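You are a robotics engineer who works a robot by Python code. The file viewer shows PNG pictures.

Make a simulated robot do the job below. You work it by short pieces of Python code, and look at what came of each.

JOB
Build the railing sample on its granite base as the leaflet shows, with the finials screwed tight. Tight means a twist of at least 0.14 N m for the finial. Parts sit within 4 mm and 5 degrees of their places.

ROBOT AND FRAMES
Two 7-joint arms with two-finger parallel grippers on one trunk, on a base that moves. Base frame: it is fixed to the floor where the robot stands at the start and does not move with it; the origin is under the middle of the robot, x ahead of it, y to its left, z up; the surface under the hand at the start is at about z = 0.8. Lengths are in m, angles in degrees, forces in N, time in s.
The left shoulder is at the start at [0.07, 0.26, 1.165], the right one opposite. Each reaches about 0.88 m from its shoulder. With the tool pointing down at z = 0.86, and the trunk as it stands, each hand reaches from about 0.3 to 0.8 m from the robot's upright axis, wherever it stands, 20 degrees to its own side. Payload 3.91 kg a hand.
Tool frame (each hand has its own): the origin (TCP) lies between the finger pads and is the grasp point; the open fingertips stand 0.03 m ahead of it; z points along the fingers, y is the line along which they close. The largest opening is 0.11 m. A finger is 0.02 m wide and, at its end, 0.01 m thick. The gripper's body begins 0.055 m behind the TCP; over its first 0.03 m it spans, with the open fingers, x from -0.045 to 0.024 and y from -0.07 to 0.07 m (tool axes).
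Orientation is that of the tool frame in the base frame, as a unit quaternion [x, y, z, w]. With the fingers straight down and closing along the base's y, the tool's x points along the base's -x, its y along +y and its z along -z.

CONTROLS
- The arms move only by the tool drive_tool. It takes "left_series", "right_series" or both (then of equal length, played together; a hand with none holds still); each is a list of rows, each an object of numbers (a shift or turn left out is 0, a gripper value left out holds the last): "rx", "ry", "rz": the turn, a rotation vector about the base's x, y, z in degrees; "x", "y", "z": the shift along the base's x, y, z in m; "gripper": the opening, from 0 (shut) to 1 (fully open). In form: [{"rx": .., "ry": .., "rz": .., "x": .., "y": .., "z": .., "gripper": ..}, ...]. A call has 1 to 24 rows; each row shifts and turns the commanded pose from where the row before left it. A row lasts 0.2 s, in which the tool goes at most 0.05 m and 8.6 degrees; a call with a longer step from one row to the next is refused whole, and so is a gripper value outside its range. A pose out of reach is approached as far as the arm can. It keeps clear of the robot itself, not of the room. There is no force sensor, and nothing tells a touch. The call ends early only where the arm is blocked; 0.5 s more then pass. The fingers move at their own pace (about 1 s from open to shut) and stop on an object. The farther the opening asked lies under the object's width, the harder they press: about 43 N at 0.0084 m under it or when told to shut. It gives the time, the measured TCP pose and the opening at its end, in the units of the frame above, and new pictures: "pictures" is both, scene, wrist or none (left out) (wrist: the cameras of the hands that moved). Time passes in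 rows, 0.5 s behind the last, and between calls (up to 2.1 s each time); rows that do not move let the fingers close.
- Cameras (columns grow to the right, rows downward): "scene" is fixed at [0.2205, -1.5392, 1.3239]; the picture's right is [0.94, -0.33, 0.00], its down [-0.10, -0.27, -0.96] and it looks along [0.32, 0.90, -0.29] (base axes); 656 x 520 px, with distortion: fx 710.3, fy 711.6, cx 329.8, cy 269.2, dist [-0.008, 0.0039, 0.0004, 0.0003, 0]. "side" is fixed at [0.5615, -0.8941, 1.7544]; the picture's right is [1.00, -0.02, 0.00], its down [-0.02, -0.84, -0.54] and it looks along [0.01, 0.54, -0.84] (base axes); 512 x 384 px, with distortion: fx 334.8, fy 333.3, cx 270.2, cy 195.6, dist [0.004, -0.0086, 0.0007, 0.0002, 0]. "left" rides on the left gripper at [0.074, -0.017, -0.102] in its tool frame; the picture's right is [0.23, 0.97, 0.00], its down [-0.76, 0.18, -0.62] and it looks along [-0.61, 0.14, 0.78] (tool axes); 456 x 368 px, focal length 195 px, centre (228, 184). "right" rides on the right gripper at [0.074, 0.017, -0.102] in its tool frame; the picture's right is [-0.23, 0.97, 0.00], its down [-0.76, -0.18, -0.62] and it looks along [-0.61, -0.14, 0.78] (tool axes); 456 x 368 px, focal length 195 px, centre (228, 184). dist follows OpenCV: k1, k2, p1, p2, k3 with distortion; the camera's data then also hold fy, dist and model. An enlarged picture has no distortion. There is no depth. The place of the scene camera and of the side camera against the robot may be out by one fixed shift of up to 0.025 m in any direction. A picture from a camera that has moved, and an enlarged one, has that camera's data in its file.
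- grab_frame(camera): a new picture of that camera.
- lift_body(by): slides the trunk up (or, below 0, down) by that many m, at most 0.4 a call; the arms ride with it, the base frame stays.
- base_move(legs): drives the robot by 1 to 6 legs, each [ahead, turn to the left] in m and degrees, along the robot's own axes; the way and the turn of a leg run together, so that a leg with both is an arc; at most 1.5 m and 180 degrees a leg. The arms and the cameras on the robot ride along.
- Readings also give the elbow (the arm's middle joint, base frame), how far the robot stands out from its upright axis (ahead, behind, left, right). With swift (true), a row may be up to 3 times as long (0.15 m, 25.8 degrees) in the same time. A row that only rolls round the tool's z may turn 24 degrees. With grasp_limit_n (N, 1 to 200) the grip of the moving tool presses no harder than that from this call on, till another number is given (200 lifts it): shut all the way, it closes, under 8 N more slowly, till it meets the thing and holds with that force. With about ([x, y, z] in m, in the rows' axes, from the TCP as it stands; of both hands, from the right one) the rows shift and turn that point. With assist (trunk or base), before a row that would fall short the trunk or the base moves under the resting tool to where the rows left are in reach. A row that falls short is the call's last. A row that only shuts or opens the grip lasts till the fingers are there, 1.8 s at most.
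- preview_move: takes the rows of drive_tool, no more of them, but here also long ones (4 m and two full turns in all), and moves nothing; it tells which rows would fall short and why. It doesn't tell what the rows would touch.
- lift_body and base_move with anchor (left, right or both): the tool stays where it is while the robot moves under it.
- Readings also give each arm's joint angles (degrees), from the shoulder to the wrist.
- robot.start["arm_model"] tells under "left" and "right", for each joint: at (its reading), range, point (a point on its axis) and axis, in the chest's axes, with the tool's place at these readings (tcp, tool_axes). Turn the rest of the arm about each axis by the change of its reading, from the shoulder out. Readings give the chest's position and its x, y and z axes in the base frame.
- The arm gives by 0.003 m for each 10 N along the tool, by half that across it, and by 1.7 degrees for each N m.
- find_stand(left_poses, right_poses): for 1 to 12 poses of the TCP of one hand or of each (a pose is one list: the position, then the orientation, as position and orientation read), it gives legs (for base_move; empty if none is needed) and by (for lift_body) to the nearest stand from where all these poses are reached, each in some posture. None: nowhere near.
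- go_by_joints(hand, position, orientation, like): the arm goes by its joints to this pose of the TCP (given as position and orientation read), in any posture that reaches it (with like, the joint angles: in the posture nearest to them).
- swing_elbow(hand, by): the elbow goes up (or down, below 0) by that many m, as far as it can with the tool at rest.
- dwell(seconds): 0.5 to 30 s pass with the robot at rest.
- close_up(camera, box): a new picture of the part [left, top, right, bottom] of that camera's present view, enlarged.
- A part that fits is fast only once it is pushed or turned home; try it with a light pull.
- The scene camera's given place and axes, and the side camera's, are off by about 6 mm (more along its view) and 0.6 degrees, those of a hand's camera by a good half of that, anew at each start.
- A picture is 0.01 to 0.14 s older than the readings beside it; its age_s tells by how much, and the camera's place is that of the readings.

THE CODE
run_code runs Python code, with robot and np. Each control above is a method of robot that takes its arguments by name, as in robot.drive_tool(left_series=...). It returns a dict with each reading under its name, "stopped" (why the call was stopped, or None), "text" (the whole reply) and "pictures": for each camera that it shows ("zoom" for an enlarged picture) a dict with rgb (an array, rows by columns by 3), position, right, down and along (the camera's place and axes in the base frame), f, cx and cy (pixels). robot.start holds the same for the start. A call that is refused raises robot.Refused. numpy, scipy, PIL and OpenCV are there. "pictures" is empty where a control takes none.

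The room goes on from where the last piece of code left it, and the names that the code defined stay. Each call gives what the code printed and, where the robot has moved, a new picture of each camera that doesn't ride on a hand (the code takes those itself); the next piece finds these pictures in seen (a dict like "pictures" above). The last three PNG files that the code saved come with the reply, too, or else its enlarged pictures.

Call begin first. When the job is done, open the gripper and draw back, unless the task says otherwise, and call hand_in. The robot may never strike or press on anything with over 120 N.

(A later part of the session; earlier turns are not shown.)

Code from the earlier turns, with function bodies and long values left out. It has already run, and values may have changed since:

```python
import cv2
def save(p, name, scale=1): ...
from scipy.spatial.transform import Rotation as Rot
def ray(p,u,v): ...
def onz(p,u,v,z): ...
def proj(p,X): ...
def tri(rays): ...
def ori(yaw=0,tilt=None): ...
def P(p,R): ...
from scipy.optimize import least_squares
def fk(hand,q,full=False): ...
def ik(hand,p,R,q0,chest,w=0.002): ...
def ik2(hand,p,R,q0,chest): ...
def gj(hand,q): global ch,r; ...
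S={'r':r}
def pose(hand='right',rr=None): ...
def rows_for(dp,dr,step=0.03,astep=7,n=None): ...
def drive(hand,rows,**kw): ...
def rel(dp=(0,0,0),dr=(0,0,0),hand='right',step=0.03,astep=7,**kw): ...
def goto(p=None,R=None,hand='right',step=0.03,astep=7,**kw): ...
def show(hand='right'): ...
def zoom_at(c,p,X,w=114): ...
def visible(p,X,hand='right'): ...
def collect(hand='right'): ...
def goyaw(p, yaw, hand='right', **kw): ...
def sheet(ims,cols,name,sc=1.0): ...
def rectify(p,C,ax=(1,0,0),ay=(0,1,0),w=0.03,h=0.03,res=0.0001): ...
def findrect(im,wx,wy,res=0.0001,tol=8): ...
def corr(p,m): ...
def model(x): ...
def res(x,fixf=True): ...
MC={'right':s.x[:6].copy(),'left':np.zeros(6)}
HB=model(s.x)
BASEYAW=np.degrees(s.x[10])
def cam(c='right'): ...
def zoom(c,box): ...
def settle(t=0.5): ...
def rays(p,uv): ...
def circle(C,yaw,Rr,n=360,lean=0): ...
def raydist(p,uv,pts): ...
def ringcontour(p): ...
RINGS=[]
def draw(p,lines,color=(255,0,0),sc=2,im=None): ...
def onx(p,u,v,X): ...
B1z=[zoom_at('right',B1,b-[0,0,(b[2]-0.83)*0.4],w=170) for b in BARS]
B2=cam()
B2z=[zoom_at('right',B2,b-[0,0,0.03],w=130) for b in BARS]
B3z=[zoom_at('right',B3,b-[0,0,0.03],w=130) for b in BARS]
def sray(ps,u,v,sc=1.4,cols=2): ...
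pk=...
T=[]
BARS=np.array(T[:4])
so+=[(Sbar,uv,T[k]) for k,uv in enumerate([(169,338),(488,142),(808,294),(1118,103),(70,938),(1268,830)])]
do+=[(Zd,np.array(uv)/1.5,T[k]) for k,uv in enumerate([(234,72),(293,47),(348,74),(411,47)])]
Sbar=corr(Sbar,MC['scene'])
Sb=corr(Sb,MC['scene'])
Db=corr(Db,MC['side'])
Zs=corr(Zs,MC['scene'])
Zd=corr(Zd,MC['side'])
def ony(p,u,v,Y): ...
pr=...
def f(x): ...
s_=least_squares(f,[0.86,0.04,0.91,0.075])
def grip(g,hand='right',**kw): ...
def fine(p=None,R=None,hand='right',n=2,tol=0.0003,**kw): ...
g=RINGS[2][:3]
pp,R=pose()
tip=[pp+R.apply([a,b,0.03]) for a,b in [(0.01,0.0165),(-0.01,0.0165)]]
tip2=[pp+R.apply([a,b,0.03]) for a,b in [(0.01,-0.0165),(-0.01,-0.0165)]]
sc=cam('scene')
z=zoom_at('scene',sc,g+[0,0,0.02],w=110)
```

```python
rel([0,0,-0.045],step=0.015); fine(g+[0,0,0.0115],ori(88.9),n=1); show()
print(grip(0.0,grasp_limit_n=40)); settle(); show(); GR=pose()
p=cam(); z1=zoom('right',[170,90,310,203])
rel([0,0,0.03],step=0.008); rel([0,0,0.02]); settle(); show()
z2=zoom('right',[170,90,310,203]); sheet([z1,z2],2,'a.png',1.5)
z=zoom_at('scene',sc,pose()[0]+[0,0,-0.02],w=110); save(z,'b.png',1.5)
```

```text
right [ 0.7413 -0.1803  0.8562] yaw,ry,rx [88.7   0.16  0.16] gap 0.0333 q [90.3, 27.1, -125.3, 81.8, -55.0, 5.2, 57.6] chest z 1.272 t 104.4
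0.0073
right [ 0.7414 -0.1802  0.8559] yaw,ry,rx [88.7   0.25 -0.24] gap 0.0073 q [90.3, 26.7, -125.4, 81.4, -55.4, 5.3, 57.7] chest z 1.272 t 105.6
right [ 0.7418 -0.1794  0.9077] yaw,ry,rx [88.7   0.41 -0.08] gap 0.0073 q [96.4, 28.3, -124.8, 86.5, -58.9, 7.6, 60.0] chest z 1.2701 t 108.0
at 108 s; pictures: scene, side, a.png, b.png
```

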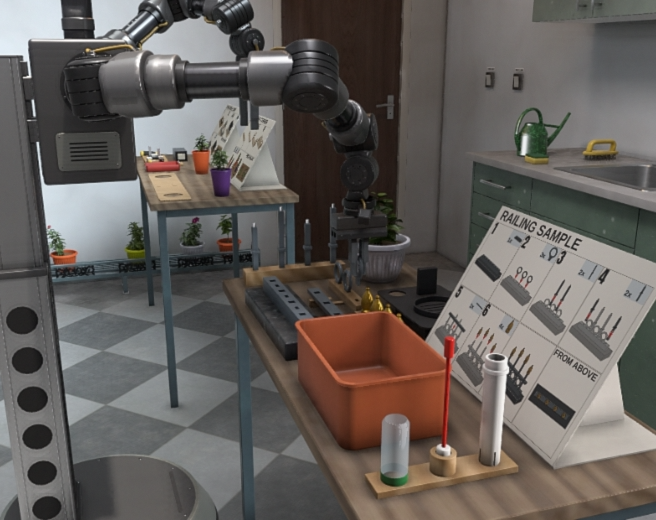

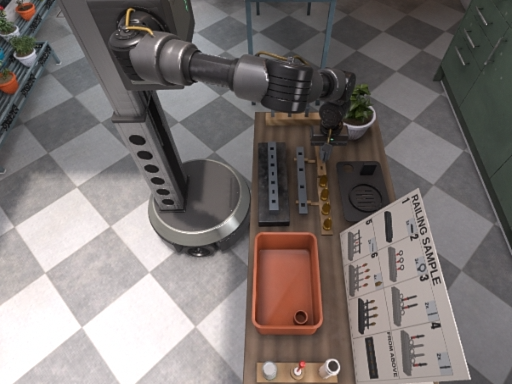

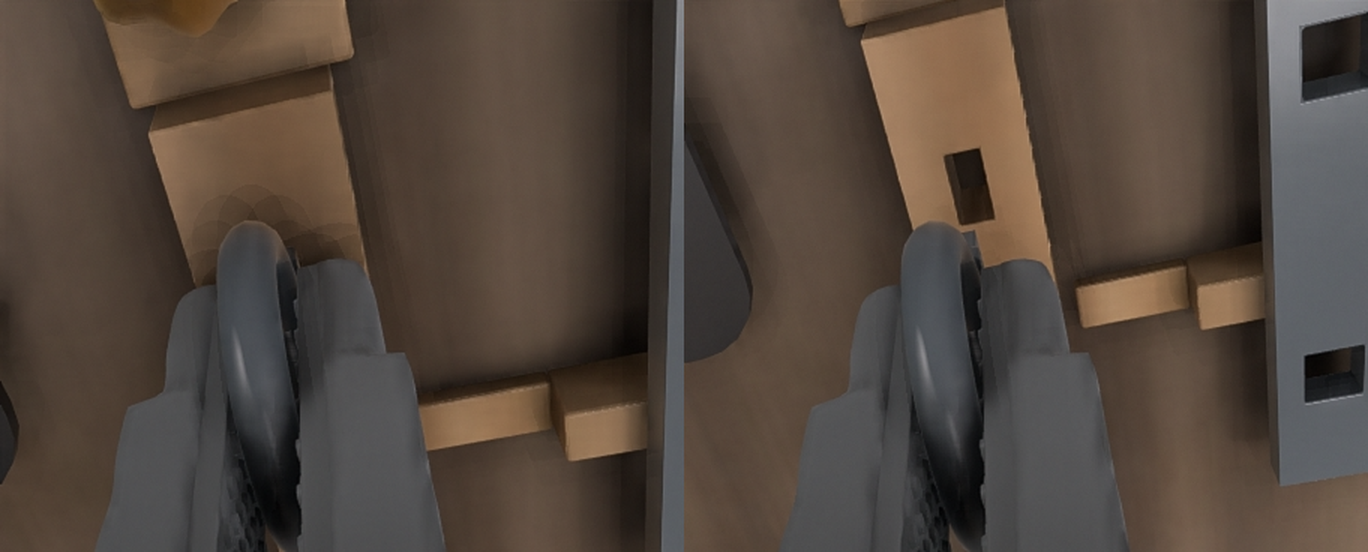

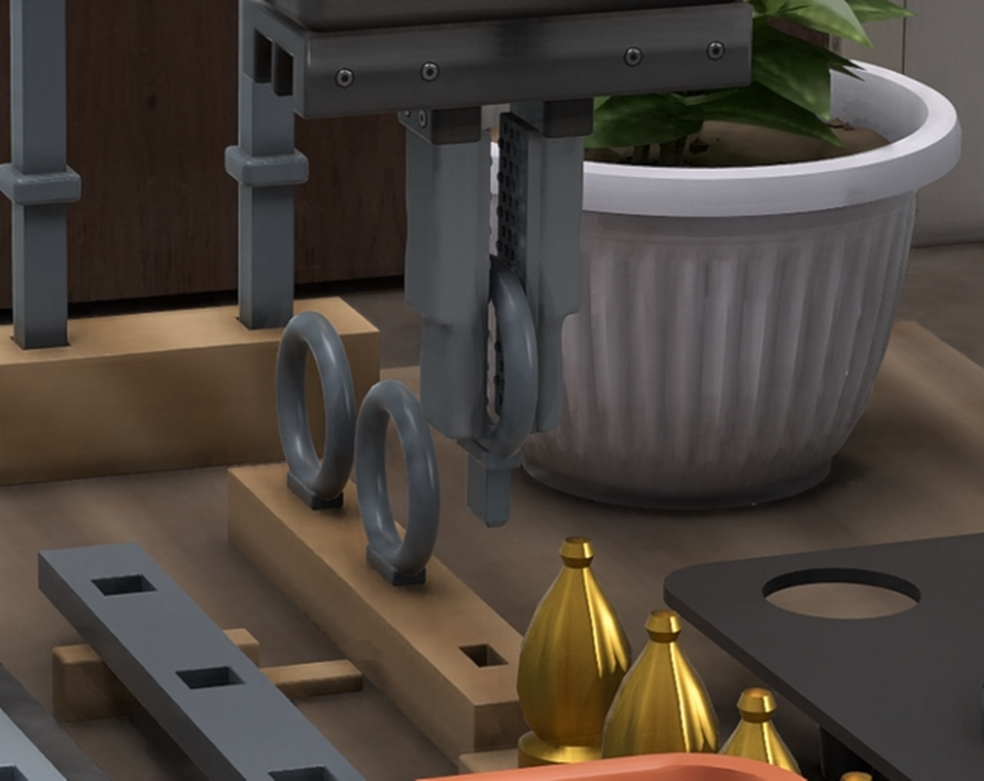

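```python
YB=90+BASEYAW
rel([0,0,0.04]); goto(HB[1]+[0,-0.001,0.085],ori(YB)); fine(HB[1]+[0,-0.001,0.056],ori(YB),step=0.015); settle(); show()
def rect(C,wx,wy,yaw=None):
    yaw=BASEYAW if yaw is None else yaw
    R=Rot.from_euler('z',yaw,degrees=True)
    return [np.array(C)+R.apply([a*wx/2,b*wy/2,0]) for a,b in [(-1,-1),(1,-1),(1,1),(-1,1),(-1,-1)]]
def hrect(k): return rect(HB[k],*((0.0128,0.0128) if k%2==0 else (0.0069,0.0152)))
def look(X,name='a.png',lines=None,wr=76,ws=60):
    p=cam(); z=zoom_at('right',p,X,w=wr)
    zs=zoom_at('scene',sc,X+np.array([0,0,0.008]),w=ws)
    a=draw(z,lines or [],sc=1.6); b=draw(zs,lines or [],sc=1.13)
    sheet([a,b],2,name); return z,zs
z,zs=look(HB[1],lines=[hrect(k) for k in range(7)])
```

```text
right [ 0.5664 -0.1606  0.923 ] yaw,ry,rx [90.49 -0.16 -0.16] gap 0.0073 q [98.8, 37.0, -123.2, 129.6, -63.7, -11.9, 87.5] chest z 1.2649 t 112.8
at 113 s; pictures: scene, side, a.png
```

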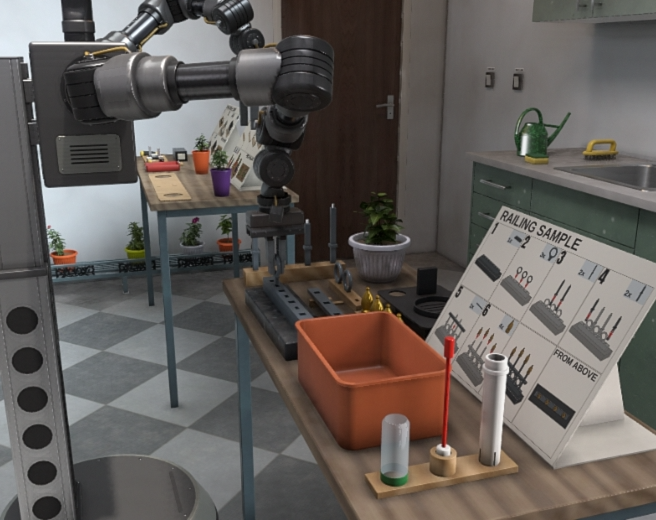

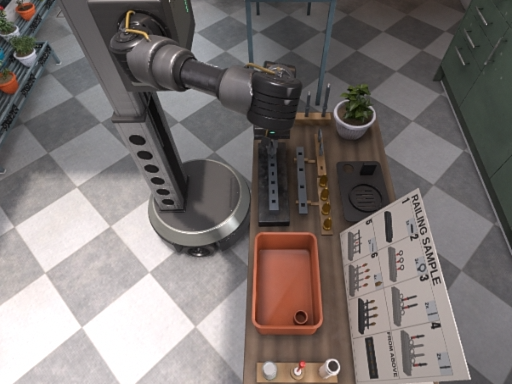

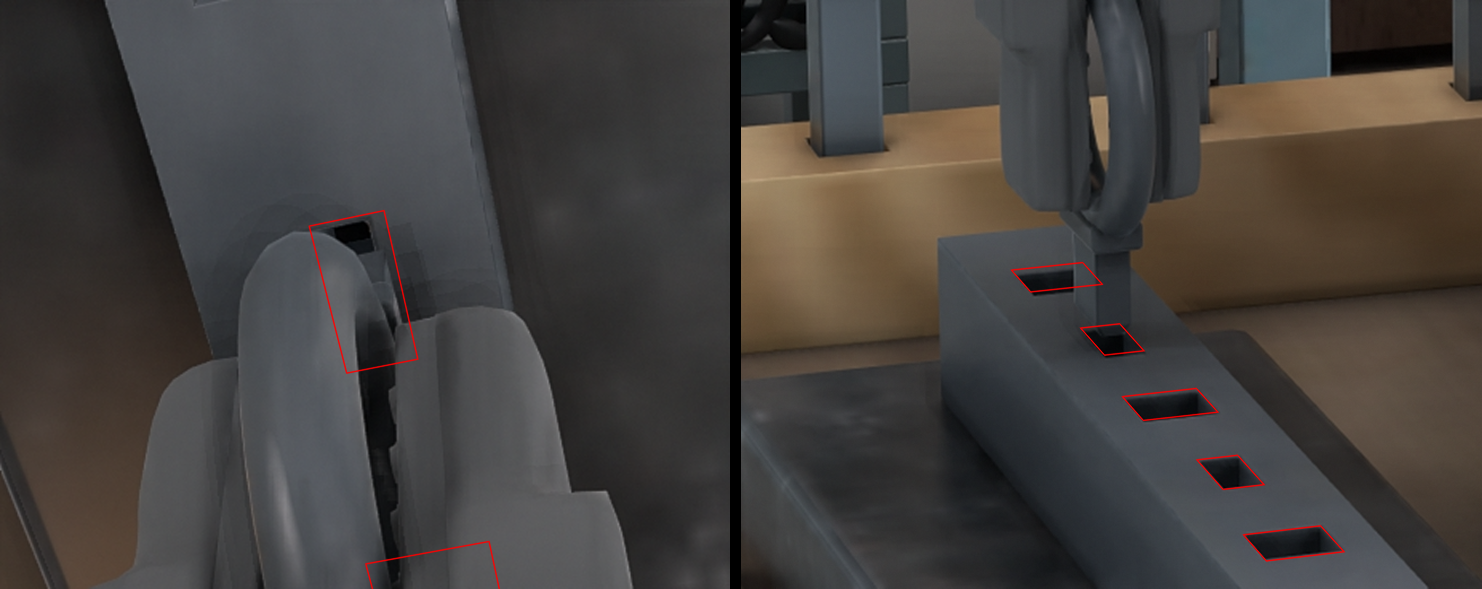

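```python
def enh(im,lo=1,hi=99.5):
    a,b=np.percentile(im,[lo,hi]); return np.clip((im.astype(float)-a)/(b-a)*255,0,255).astype(np.uint8)
def crop(p,X,wmm,out=700,hmm=None):
    """virtual enlarged picture about X, wmm wide there"""
    d=(np.array(X)-p['position'])@p['along']; w=wmm/1000*p['f']/d; u,v=proj(p,X); k=out/w
    oh=out if hmm is None else int(out*hmm/wmm)
    l,t=u-w/2,v-oh/k/2
    M=np.array([[k,0,-k*l+0.5*k-0.5],[0,k,-k*t+0.5*k-0.5]])
    q=dict(p); q['rgb']=cv2.warpAffine(p['rgb'],M,(out,oh),flags=cv2.INTER_CUBIC); q['f']=p['f']*k; q['cx']=(p['cx']-l)*k; q['cy']=(p['cy']-t)*k
    q.pop('fy',None); q.pop('dist',None); return q
def look(X,name='a.png',wmm=32,cams=('right','scene'),lines=None,out=700):
    ps=[]
    for c in cams:
        p=cam(c); z=zoom_at(c,p,X,w={'right':76,'left':76,'scene':100,'side':80}[c]); q=crop(z,X,wmm,out); q['rgb']=enh(q['rgb']); ps.append(q)
    sheet([draw(q,lines or [],sc=1) for q in ps],len(ps),name); return ps
rel([0.0015,0,0]); settle(); show()
V=look(HB[1]+[0,-0.004,0.003])
```

```text
right [ 0.568  -0.1609  0.9231] yaw,ry,rx [90.4  -0.16 -0.16] gap 0.0073 q [98.7, 36.9, -123.1, 129.2, -63.6, -11.8, 87.3] chest z 1.2649 t 113.8
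at 114 s; pictures: scene, side, a.png
```

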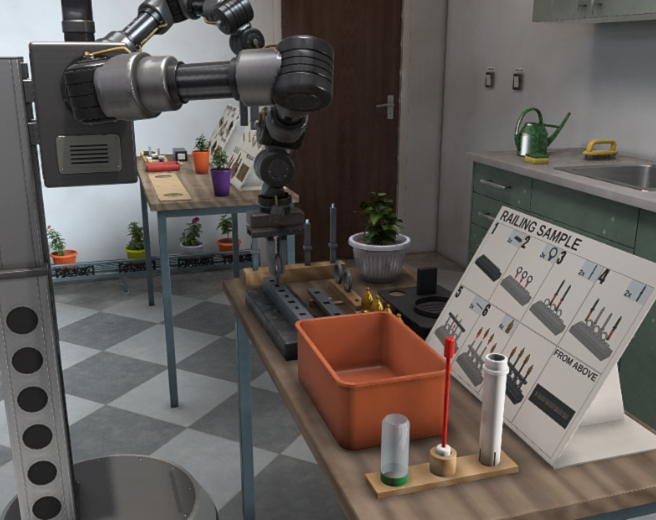

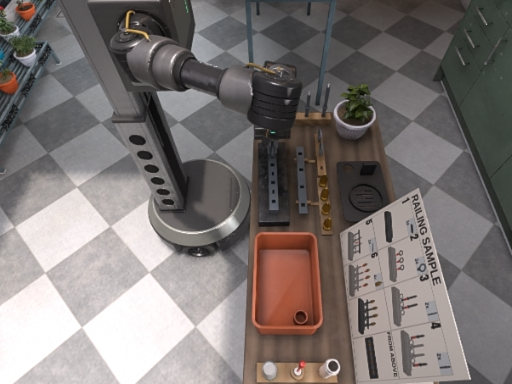

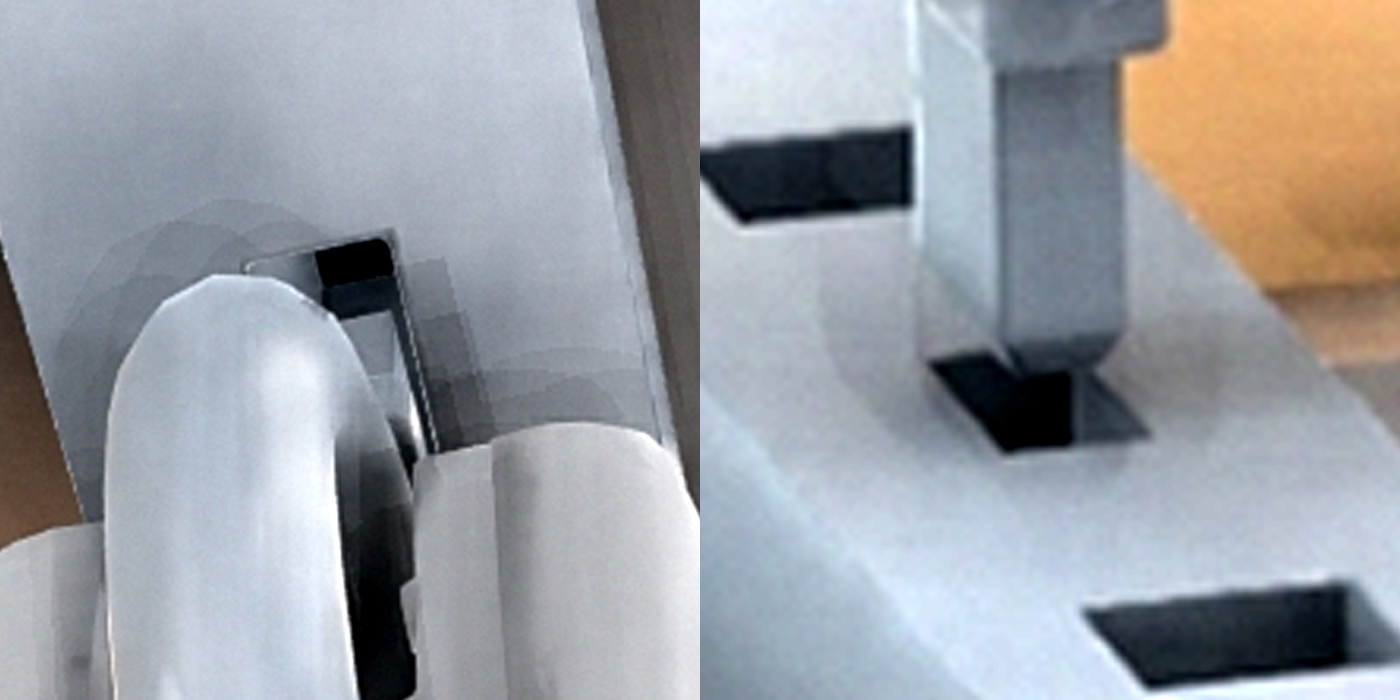

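```python
def offset(V,ref,refpx,px,out=700):
    rs=[]
    for i,p in enumerate(V):
        if px[i] is None: continue
        o,d=ray(p,refpx[i][0]-i*out,refpx[i][1]); sh=(np.eye(3)-np.outer(d,d))@(np.array(ref)-o)
        o2,d2=ray(p,px[i][0]-i*out,px[i][1]); rs.append((o2+sh,d2))
    X,e=tri(rs); return (X-ref)*1000,np.round(np.array(e)*1000,2)
print(offset(V,hrect(1)[0],[(398,230),(1003,454)],[(388,310),(1000,343)]))
```

```text
(array([0.6167, 1.6324, 4.7509]), array([0.21, 0.21]))
at 114 s; pictures: none, as the robot has not moved
```

```python
rel([0,-0.001,0]); rel([0,0,-0.007],step=0.002); settle(); show()
V=look(HB[1]+[0,-0.004,0.005])
```

```text
right [ 0.5682 -0.161   0.9148] yaw,ry,rx [90.4  -0.24 -0.08] gap 0.0073 q [97.7, 36.9, -123.3, 128.6, -63.3, -12.7, 86.7] chest z 1.2649 t 116.1
at 116 s; pictures: scene, side, a.png
```

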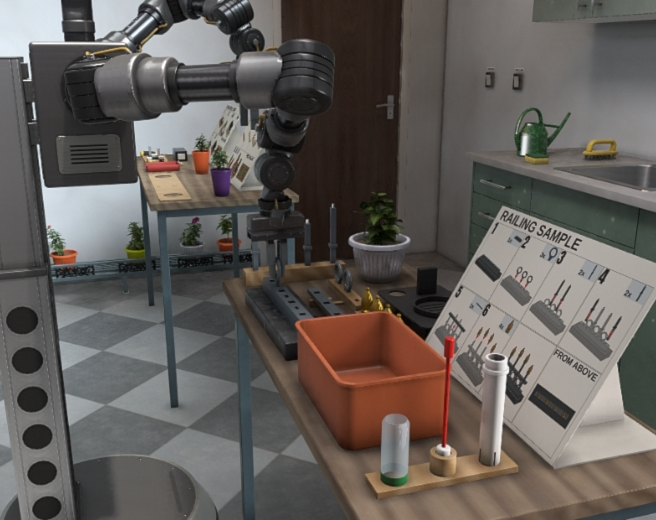

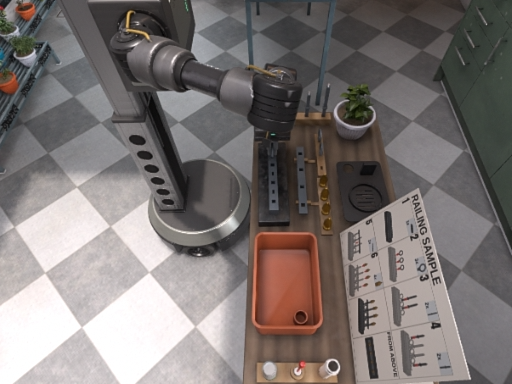

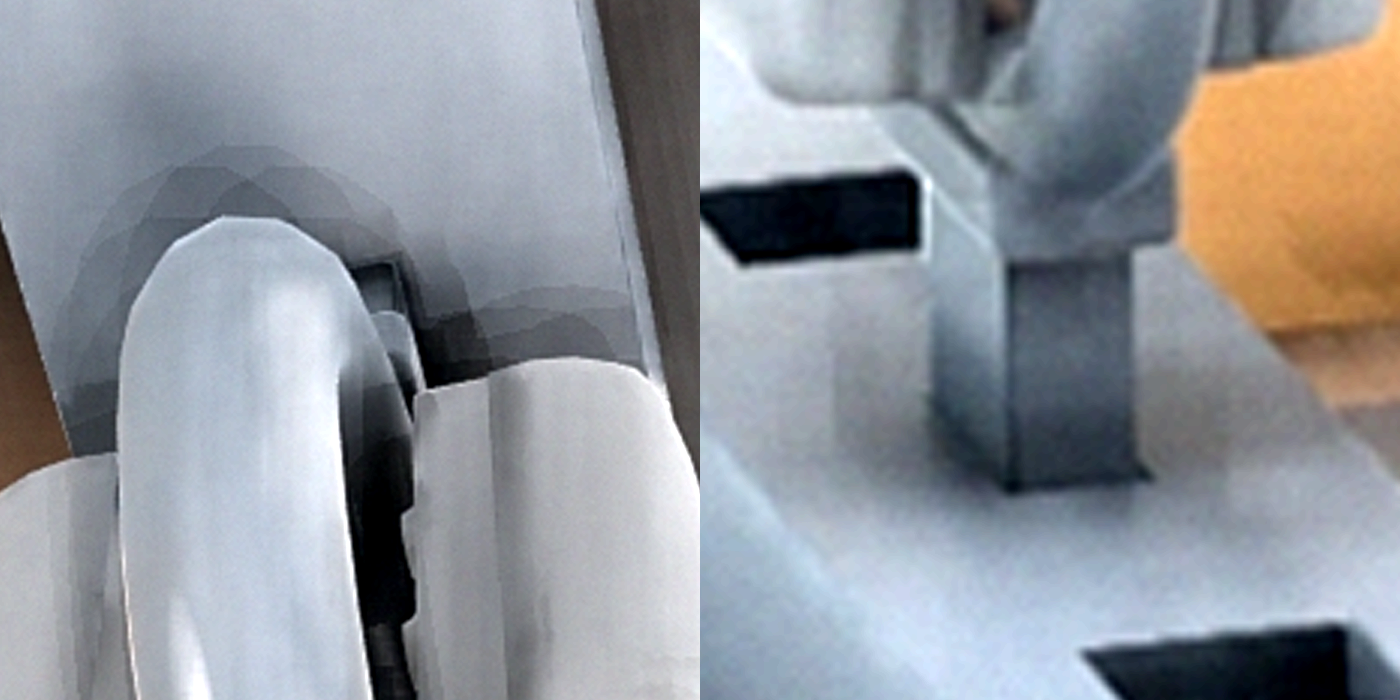

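```python
for d in (0.009,0.003,0.002,0.002):
    rel([0,0,-d],step=0.002); settle(); show()
V=look(HB[1]+[0,-0.004,0.005],wmm=45)
```

```text
right [ 0.5679 -0.1608  0.9073] yaw,ry,rx [90.4  -0.16 -0.16] gap 0.0073 q [96.4, 36.8, -123.5, 127.6, -62.9, -13.6, 85.8] chest z 1.2649 t 117.8
right [ 0.5673 -0.1601  0.9042] yaw,ry,rx [90.4  -0.24 -0.08] gap 0.0073 q [95.9, 36.7, -123.5, 127.4, -62.7, -14.1, 85.7] chest z 1.2649 t 119.0
right [ 0.5669 -0.1605  0.9048] yaw,ry,rx [90.49 -0.24 -0.24] gap 0.0073 q [95.8, 36.6, -123.5, 127.2, -62.8, -14.0, 85.6] chest z 1.2639 t 120.0
right [ 0.5669 -0.1605  0.9048] yaw,ry,rx [90.49 -0.24 -0.24] gap 0.0073 q [95.8, 36.6, -123.5, 127.1, -62.8, -14.0, 85.5] chest z 1.264 t 121.0
at 121 s; pictures: scene, side, a.png
```

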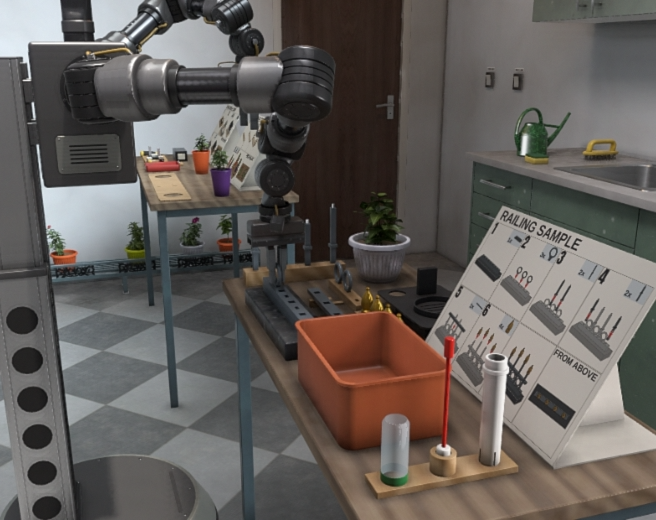

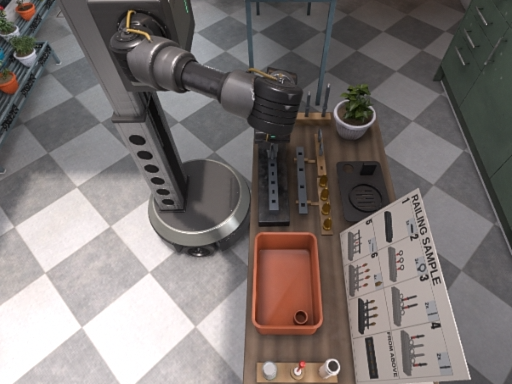

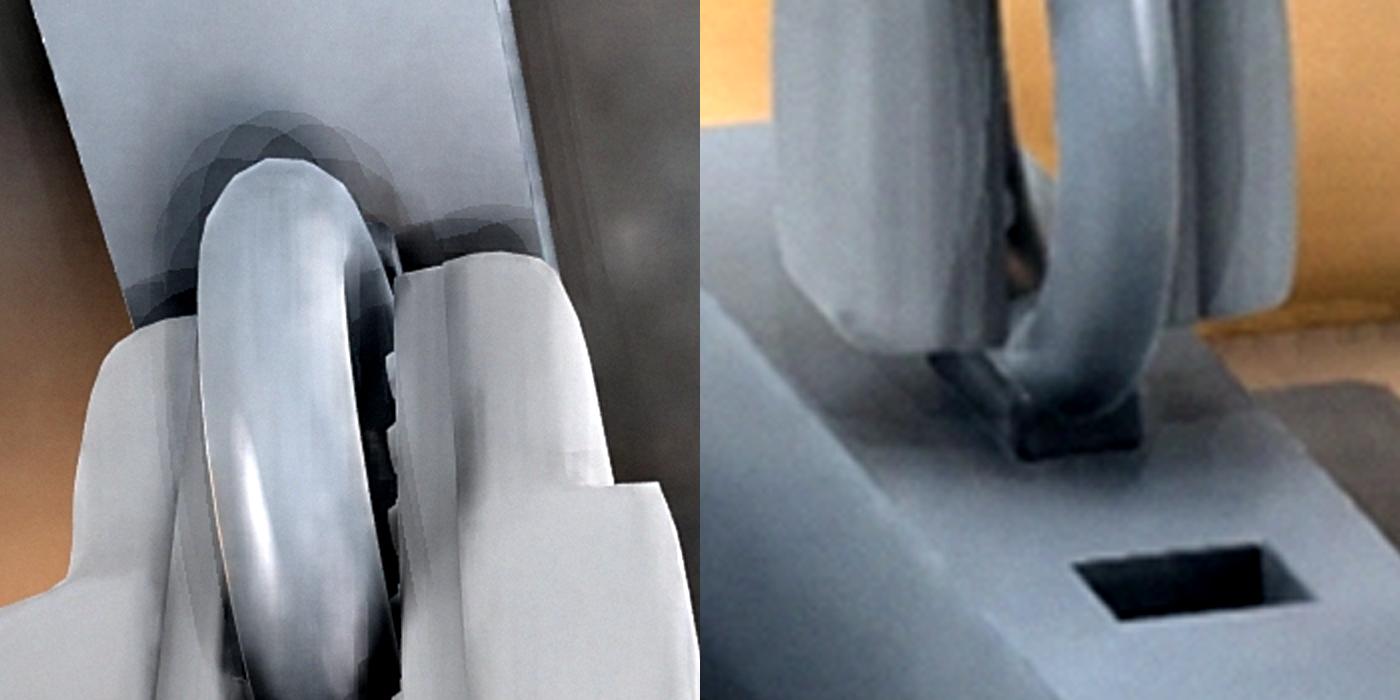

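```python
rel([0,0,0.008],step=0.002); settle(); show()
V1=look(HB[1]+[0,-0.004,0.005],wmm=45,cams=('scene',))
rel([0,0,-0.007],step=0.002); settle(); show()
rel([0,0,0.003]); grip(0.25); rel([0,0,0.06],step=0.02); settle(); show()
V2=look(HB[1]+[0,-0.004,0.02],wmm=70,cams=('scene',))
sheet(V1+V2,2,'a.png')
```

```text
right [ 0.5684 -0.1603  0.908 ] yaw,ry,rx [90.4  -0.16 -0.16] gap 0.0073 q [96.3, 36.8, -123.2, 127.7, -63.1, -13.5, 85.9] chest z 1.264 t 122.7
right [ 0.5679 -0.1614  0.9039] yaw,ry,rx [90.49 -0.24 -0.24] gap 0.0073 q [95.7, 36.8, -123.3, 127.1, -63.0, -13.9, 85.4] chest z 1.2644 t 124.3
right [ 0.5673 -0.1609  0.9633] yaw,ry,rx [90.   -0.41 -0.08] gap 0.0276 q [104.8, 37.5, -121.7, 132.8, -65.6, -6.5, 90.8] chest z 1.2654 t 127.0
at 127 s; pictures: scene, side, a.png
```

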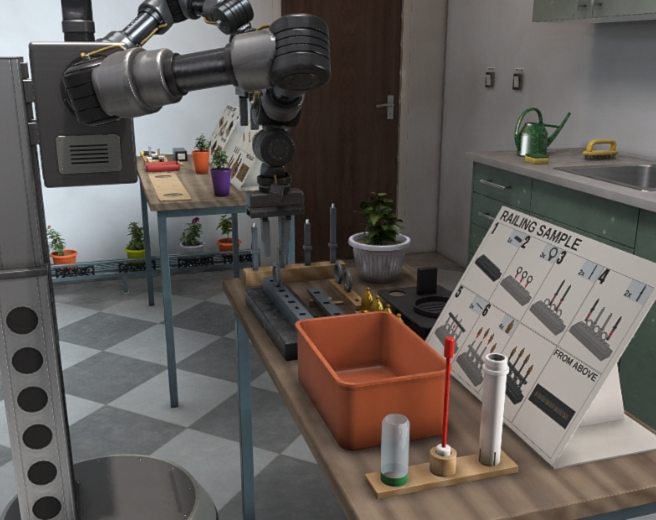

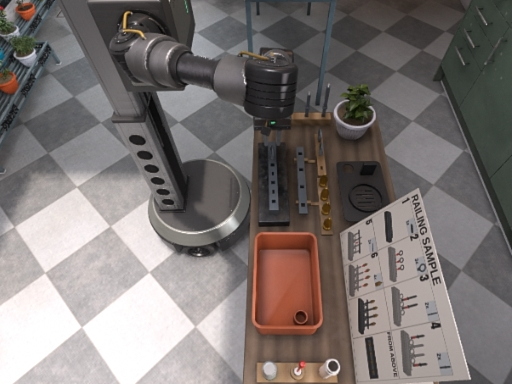

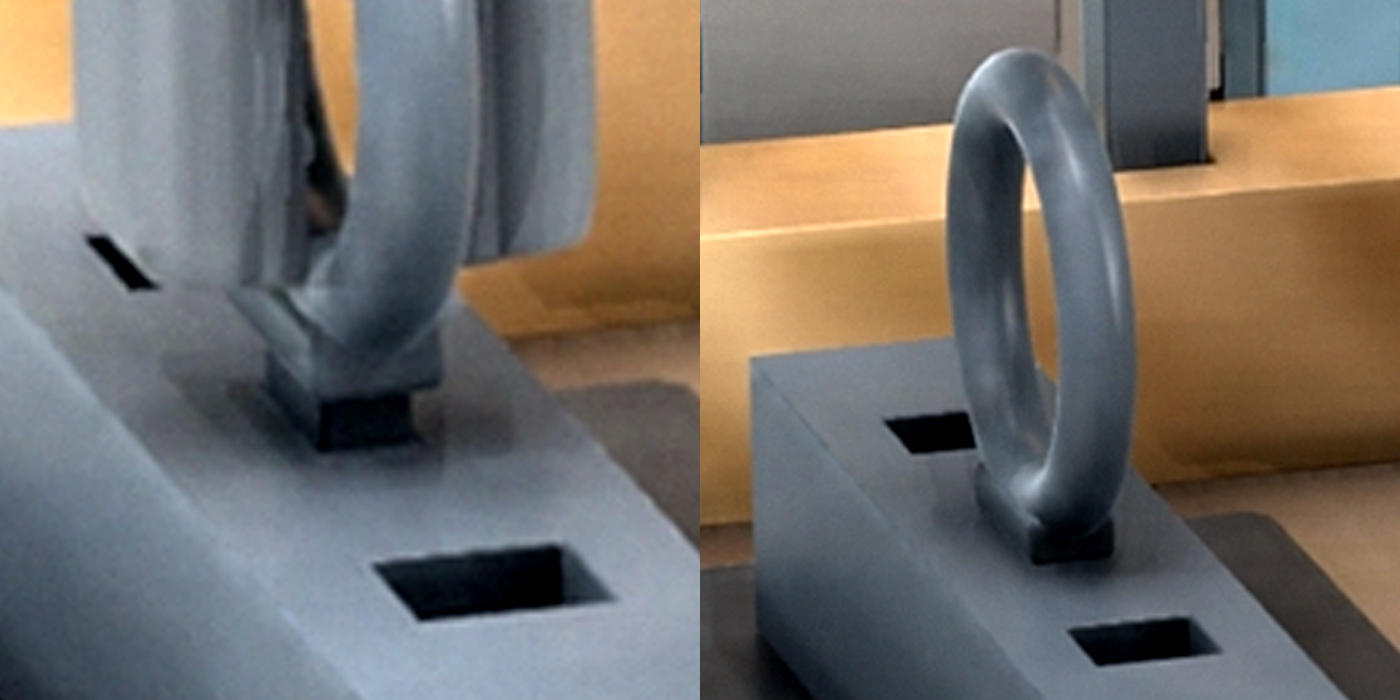

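```python
g=RINGS[1][:3]
rel([0,0,0.01]); grip(0.3); goto(g+[0,0,0.11],ori(88.9)); goto(g+[0,0,0.04],ori(88.9),step=0.02); fine(g+[0,0,0.0115],ori(88.9),n=1,step=0.012); show()
print(grip(0.0,grasp_limit_n=40)); settle(); show(); GR=pose()
rel([0,0,0.024],step=0.008); rel([0,0,0.07]); 
off=GR[0]-g; print(off)
goto(HB[3]+[0,off[1],0.09],ori(YB)); fine(HB[3]+[0.0005,off[1],off[2]+0.0455],ori(YB),step=0.015,n=1); settle(); show()
V=look(HB[3]+[0,-0.004,0.003])
```

```text
right [ 0.7429 -0.1133  0.8582] yaw,ry,rx [88.7  -0.16 -0.  ] gap 0.0325 q [90.0, 19.5, -124.3, 81.2, -55.9, 4.8, 64.7] chest z 1.2678 t 133.1
0.0077
right [ 0.7431 -0.113   0.8582] yaw,ry,rx [88.7  -0.16 -0.  ] gap 0.0077 q [90.0, 19.4, -124.3, 81.1, -55.9, 4.8, 64.7] chest z 1.2678 t 134.4
[0.0001 0.001  0.0127]
right [ 0.5655 -0.2312  0.9264] yaw,ry,rx [90.16  0.24 -0.08] gap 0.0077 q [101.4, 49.4, -124.7, 128.2, -65.0, -9.2, 74.3] chest z 1.2603 t 140.8
at 141 s; pictures: scene, side, a.png
```

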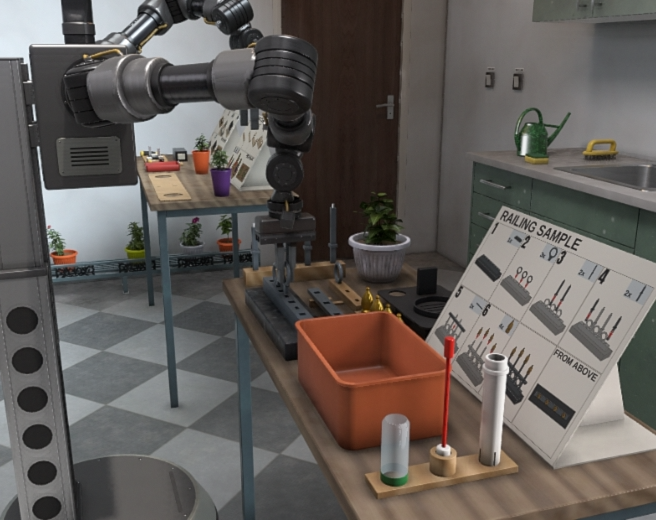

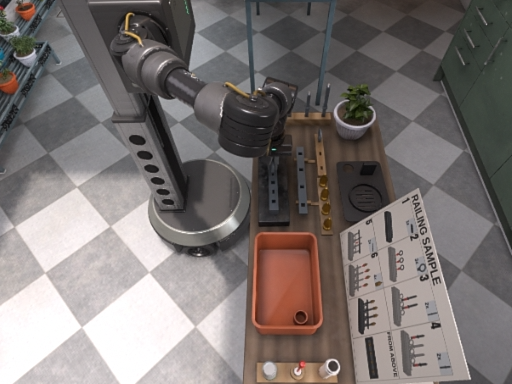

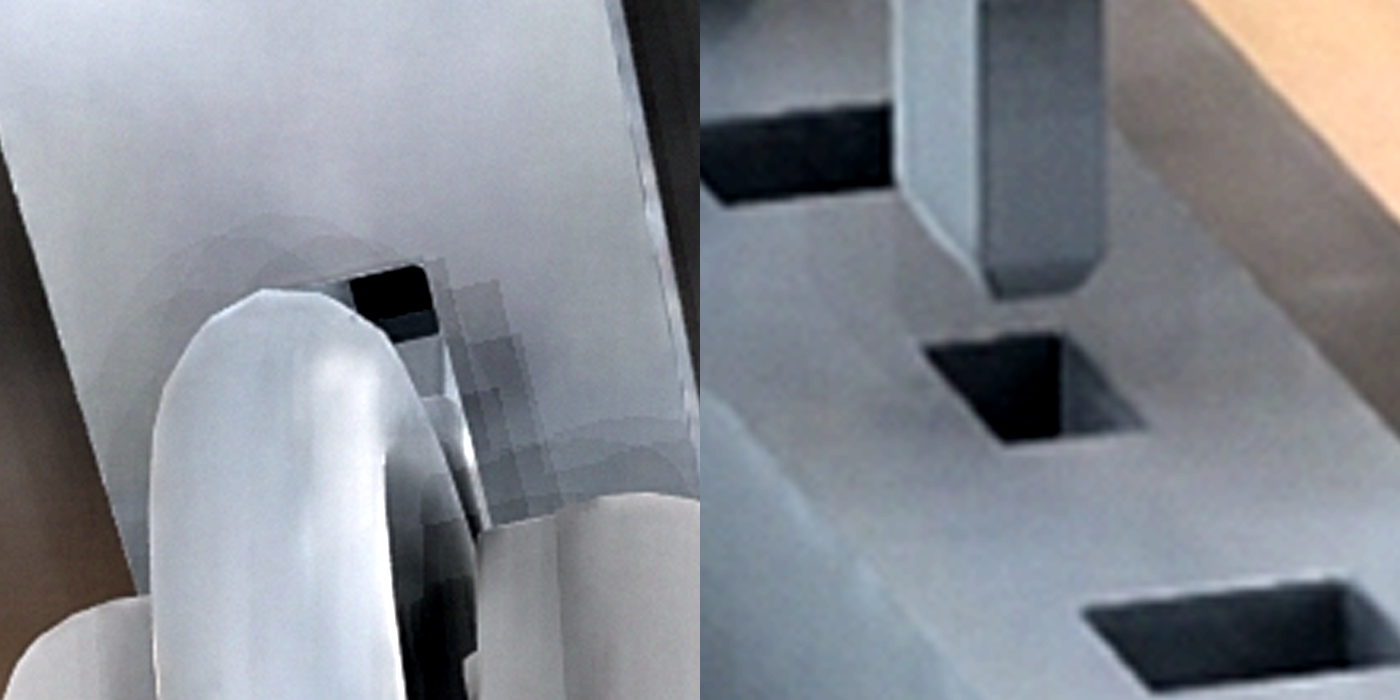

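```python
o,e=offset(V,hrect(3)[0],[(429,259),(1003,446)],[(440,333),(982,275)]); print(o,e)
rel((np.array([0.45,0.6,3.5])-o)/1000,step=0.002); settle(); show()
V=look(HB[3]+[0,-0.004,0.003])
```

```text
[-0.6175  0.0495  8.3032] [0.21 0.21]
right [ 0.5681 -0.2304  0.9214] yaw,ry,rx [90.16  0.24 -0.08] gap 0.0077 q [100.6, 49.1, -124.7, 127.6, -64.6, -9.7, 74.0] chest z 1.2603 t 142.2
at 142 s; pictures: scene, side, a.png
```

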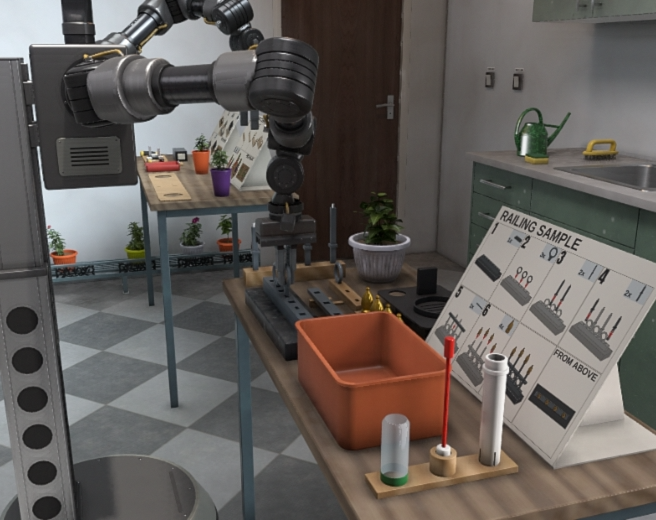

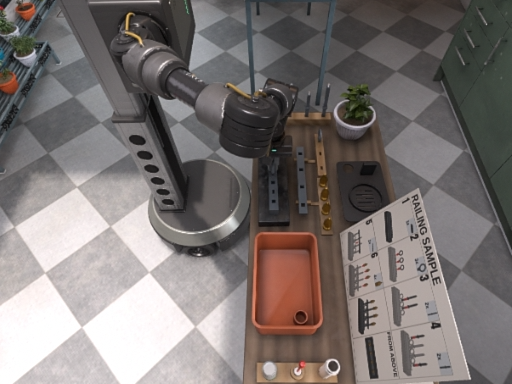

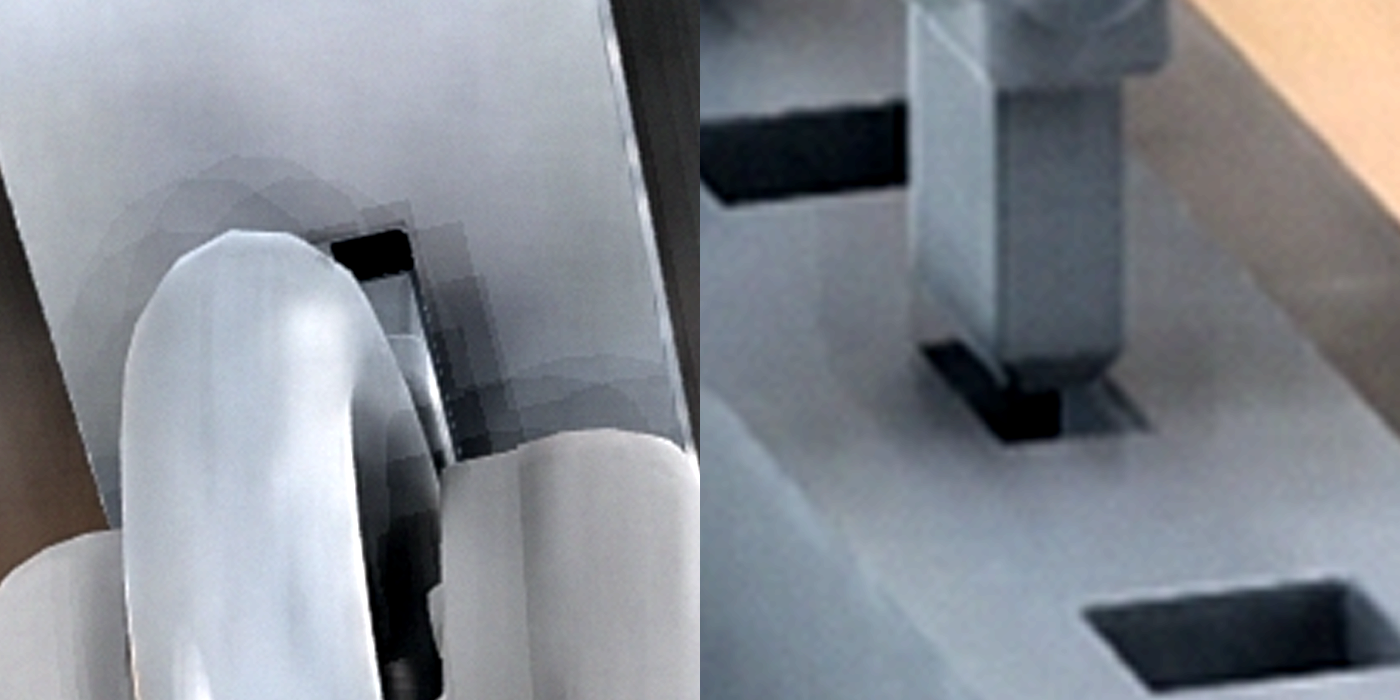

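```python
o,e=offset(V,hrect(3)[0],[(412,220),(1003,446)],[(409,273),(997,364)]); print(o,e)
d=(np.array([0.45,0.6,0])-o)/1000; d[2]=0; rel(d)
def descend(steps,lag=0.0025):
    z0=pose()[0][2]; tot=0
    for d in steps:
        rel([0,0,-d],step=0.002); tot+=d; p_=pose()[0]; print(p_,'lag %.1f'%((tot-(z0-p_[2]))*1000))
        if tot-(z0-p_[2])>lag: break
    return tot-(z0-pose()[0][2])
lag=descend([0.006,0.006,0.005,0.002,0.002,0.002])
V=look(HB[3]+[0,-0.004,0.005],wmm=45)
```

```text
[0.2194 0.9436 3.6174] [0.17 0.17]
[ 0.5683 -0.2297  0.9166] lag 0.1
[ 0.5678 -0.2313  0.9097] lag -0.8
[ 0.5683 -0.2313  0.9048] lag -0.7
[ 0.5683 -0.2312  0.9044] lag 0.9
[ 0.5682 -0.2312  0.9044] lag 2.9
at 146 s; pictures: scene, side, a.png
```

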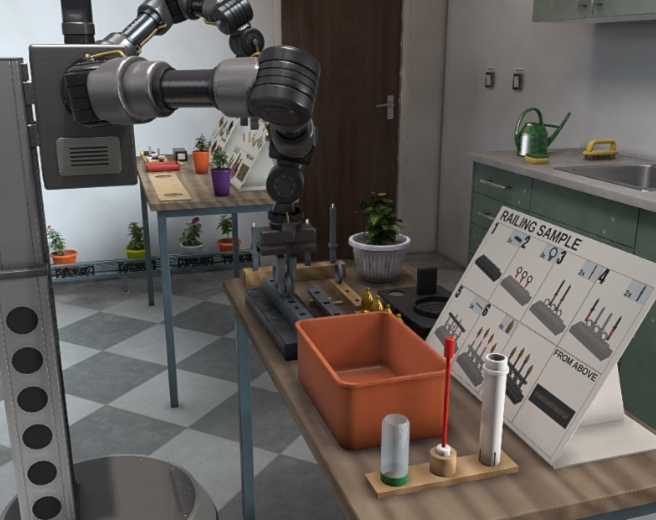

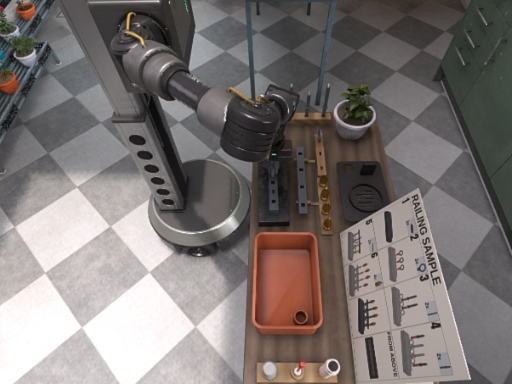

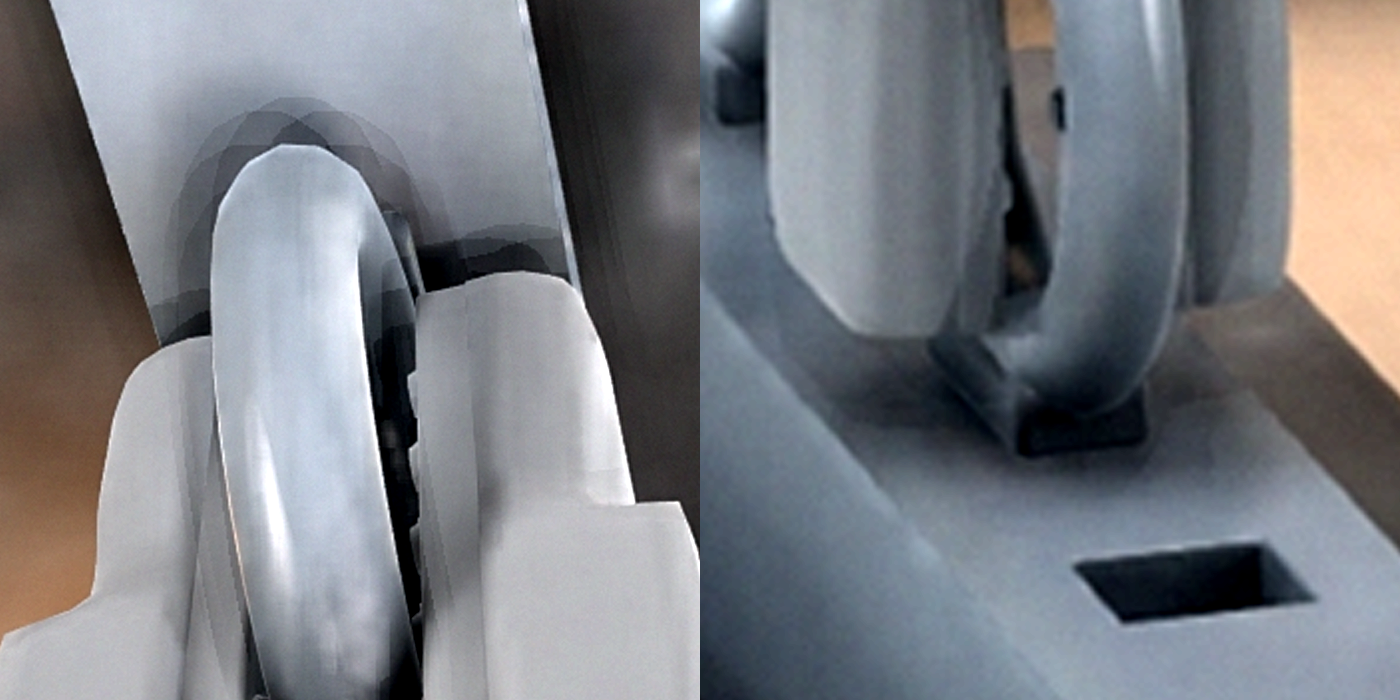

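```python
rel([0,0,0.003]); grip(0.25); rel([0,0,0.07],step=0.02); grip(0.3)
g=RINGS[0][:3]; Rt=ori(88.9,[18,0,0]); tz=Rt.apply([0,0,1])
goto(g-0.11*tz,Rt); goto(g-0.06*tz,Rt,step=0.02); settle(); show()
z=zoom('right',[170,60,310,173]); zs=zoom('scene',[310,215,420,302]); zd=zoom('side',[290,80,390,155])
sheet([draw(z,[circle(g,np.radians(-1.1),0.021)],sc=1.2),zs,zd],3,'a.png',0.8)
```

```text
right [ 0.7451 -0.0677  0.904 ] yaw,ry,rx [88.84  0.06 18.15] gap 0.0327 q [91.4, 27.2, -116.0, 87.2, -48.8, 11.1, 63.4] chest z 1.2609 t 152.6
at 153 s; pictures: scene, side, a.png
```

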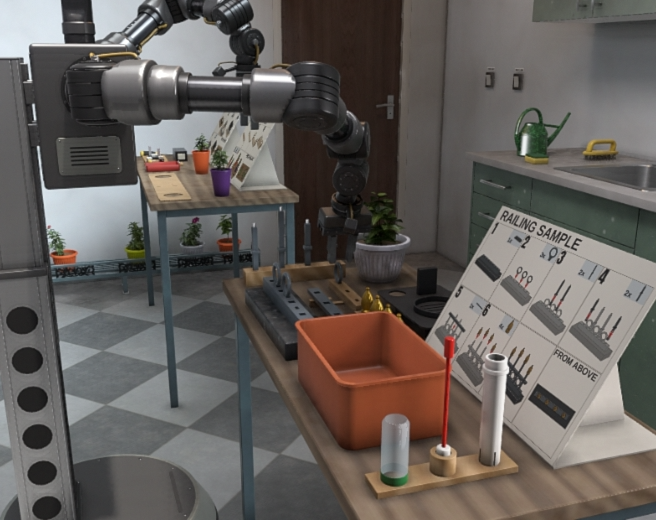

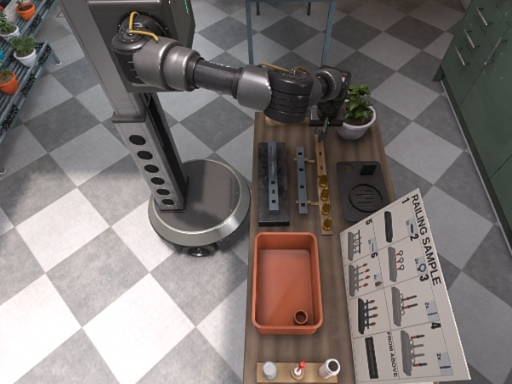

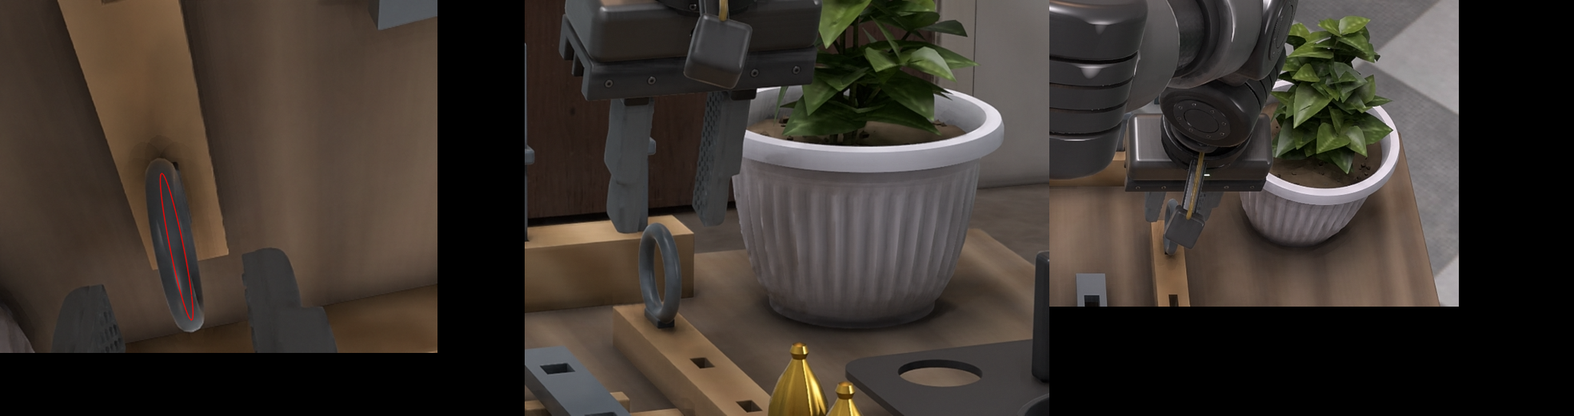

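```python
fine(g-0.0135*tz+[0.0003,0,0],Rt,n=1,step=0.012); show()
print(grip(0.0,grasp_limit_n=40)); settle(); show(); GR=pose()
rel([0,0,0.024],step=0.008); rel([0,-0.03,0.07]); 
off=GR[0]-g; print(off)
Rp=Rot.from_euler('z',BASEYAW+1.1,degrees=True)*GR[1]
goto(HB[5]+[0,off[1],0.095],Rp); fine(HB[5]+[0.001,off[1],off[2]+0.044],Rp,step=0.015,n=1); settle(); show()
V=look(HB[5]+[0,-0.004,0.003])
```

```text
right [ 0.745  -0.0528  0.8592] yaw,ry,rx [88.91  0.15 18.06] gap 0.0327 q [86.1, 23.9, -116.3, 81.9, -46.3, 9.5, 61.4] chest z 1.2609 t 154.2
0.0074
right [ 0.7464 -0.0528  0.8598] yaw,ry,rx [88.93 -0.01 18.06] gap 0.0074 q [86.2, 23.9, -116.2, 81.9, -46.4, 9.5, 61.4] chest z 1.261 t 155.5
[ 0.0022 -0.004   0.0139]
right [ 0.5689 -0.3097  0.9263] yaw,ry,rx [90.21  0.77 18.15] gap 0.0074 q [103.5, 71.3, -126.1, 116.0, -55.4, 7.9, 42.1] chest z 1.2598 t 162.3
at 162 s; pictures: scene, side, a.png
```

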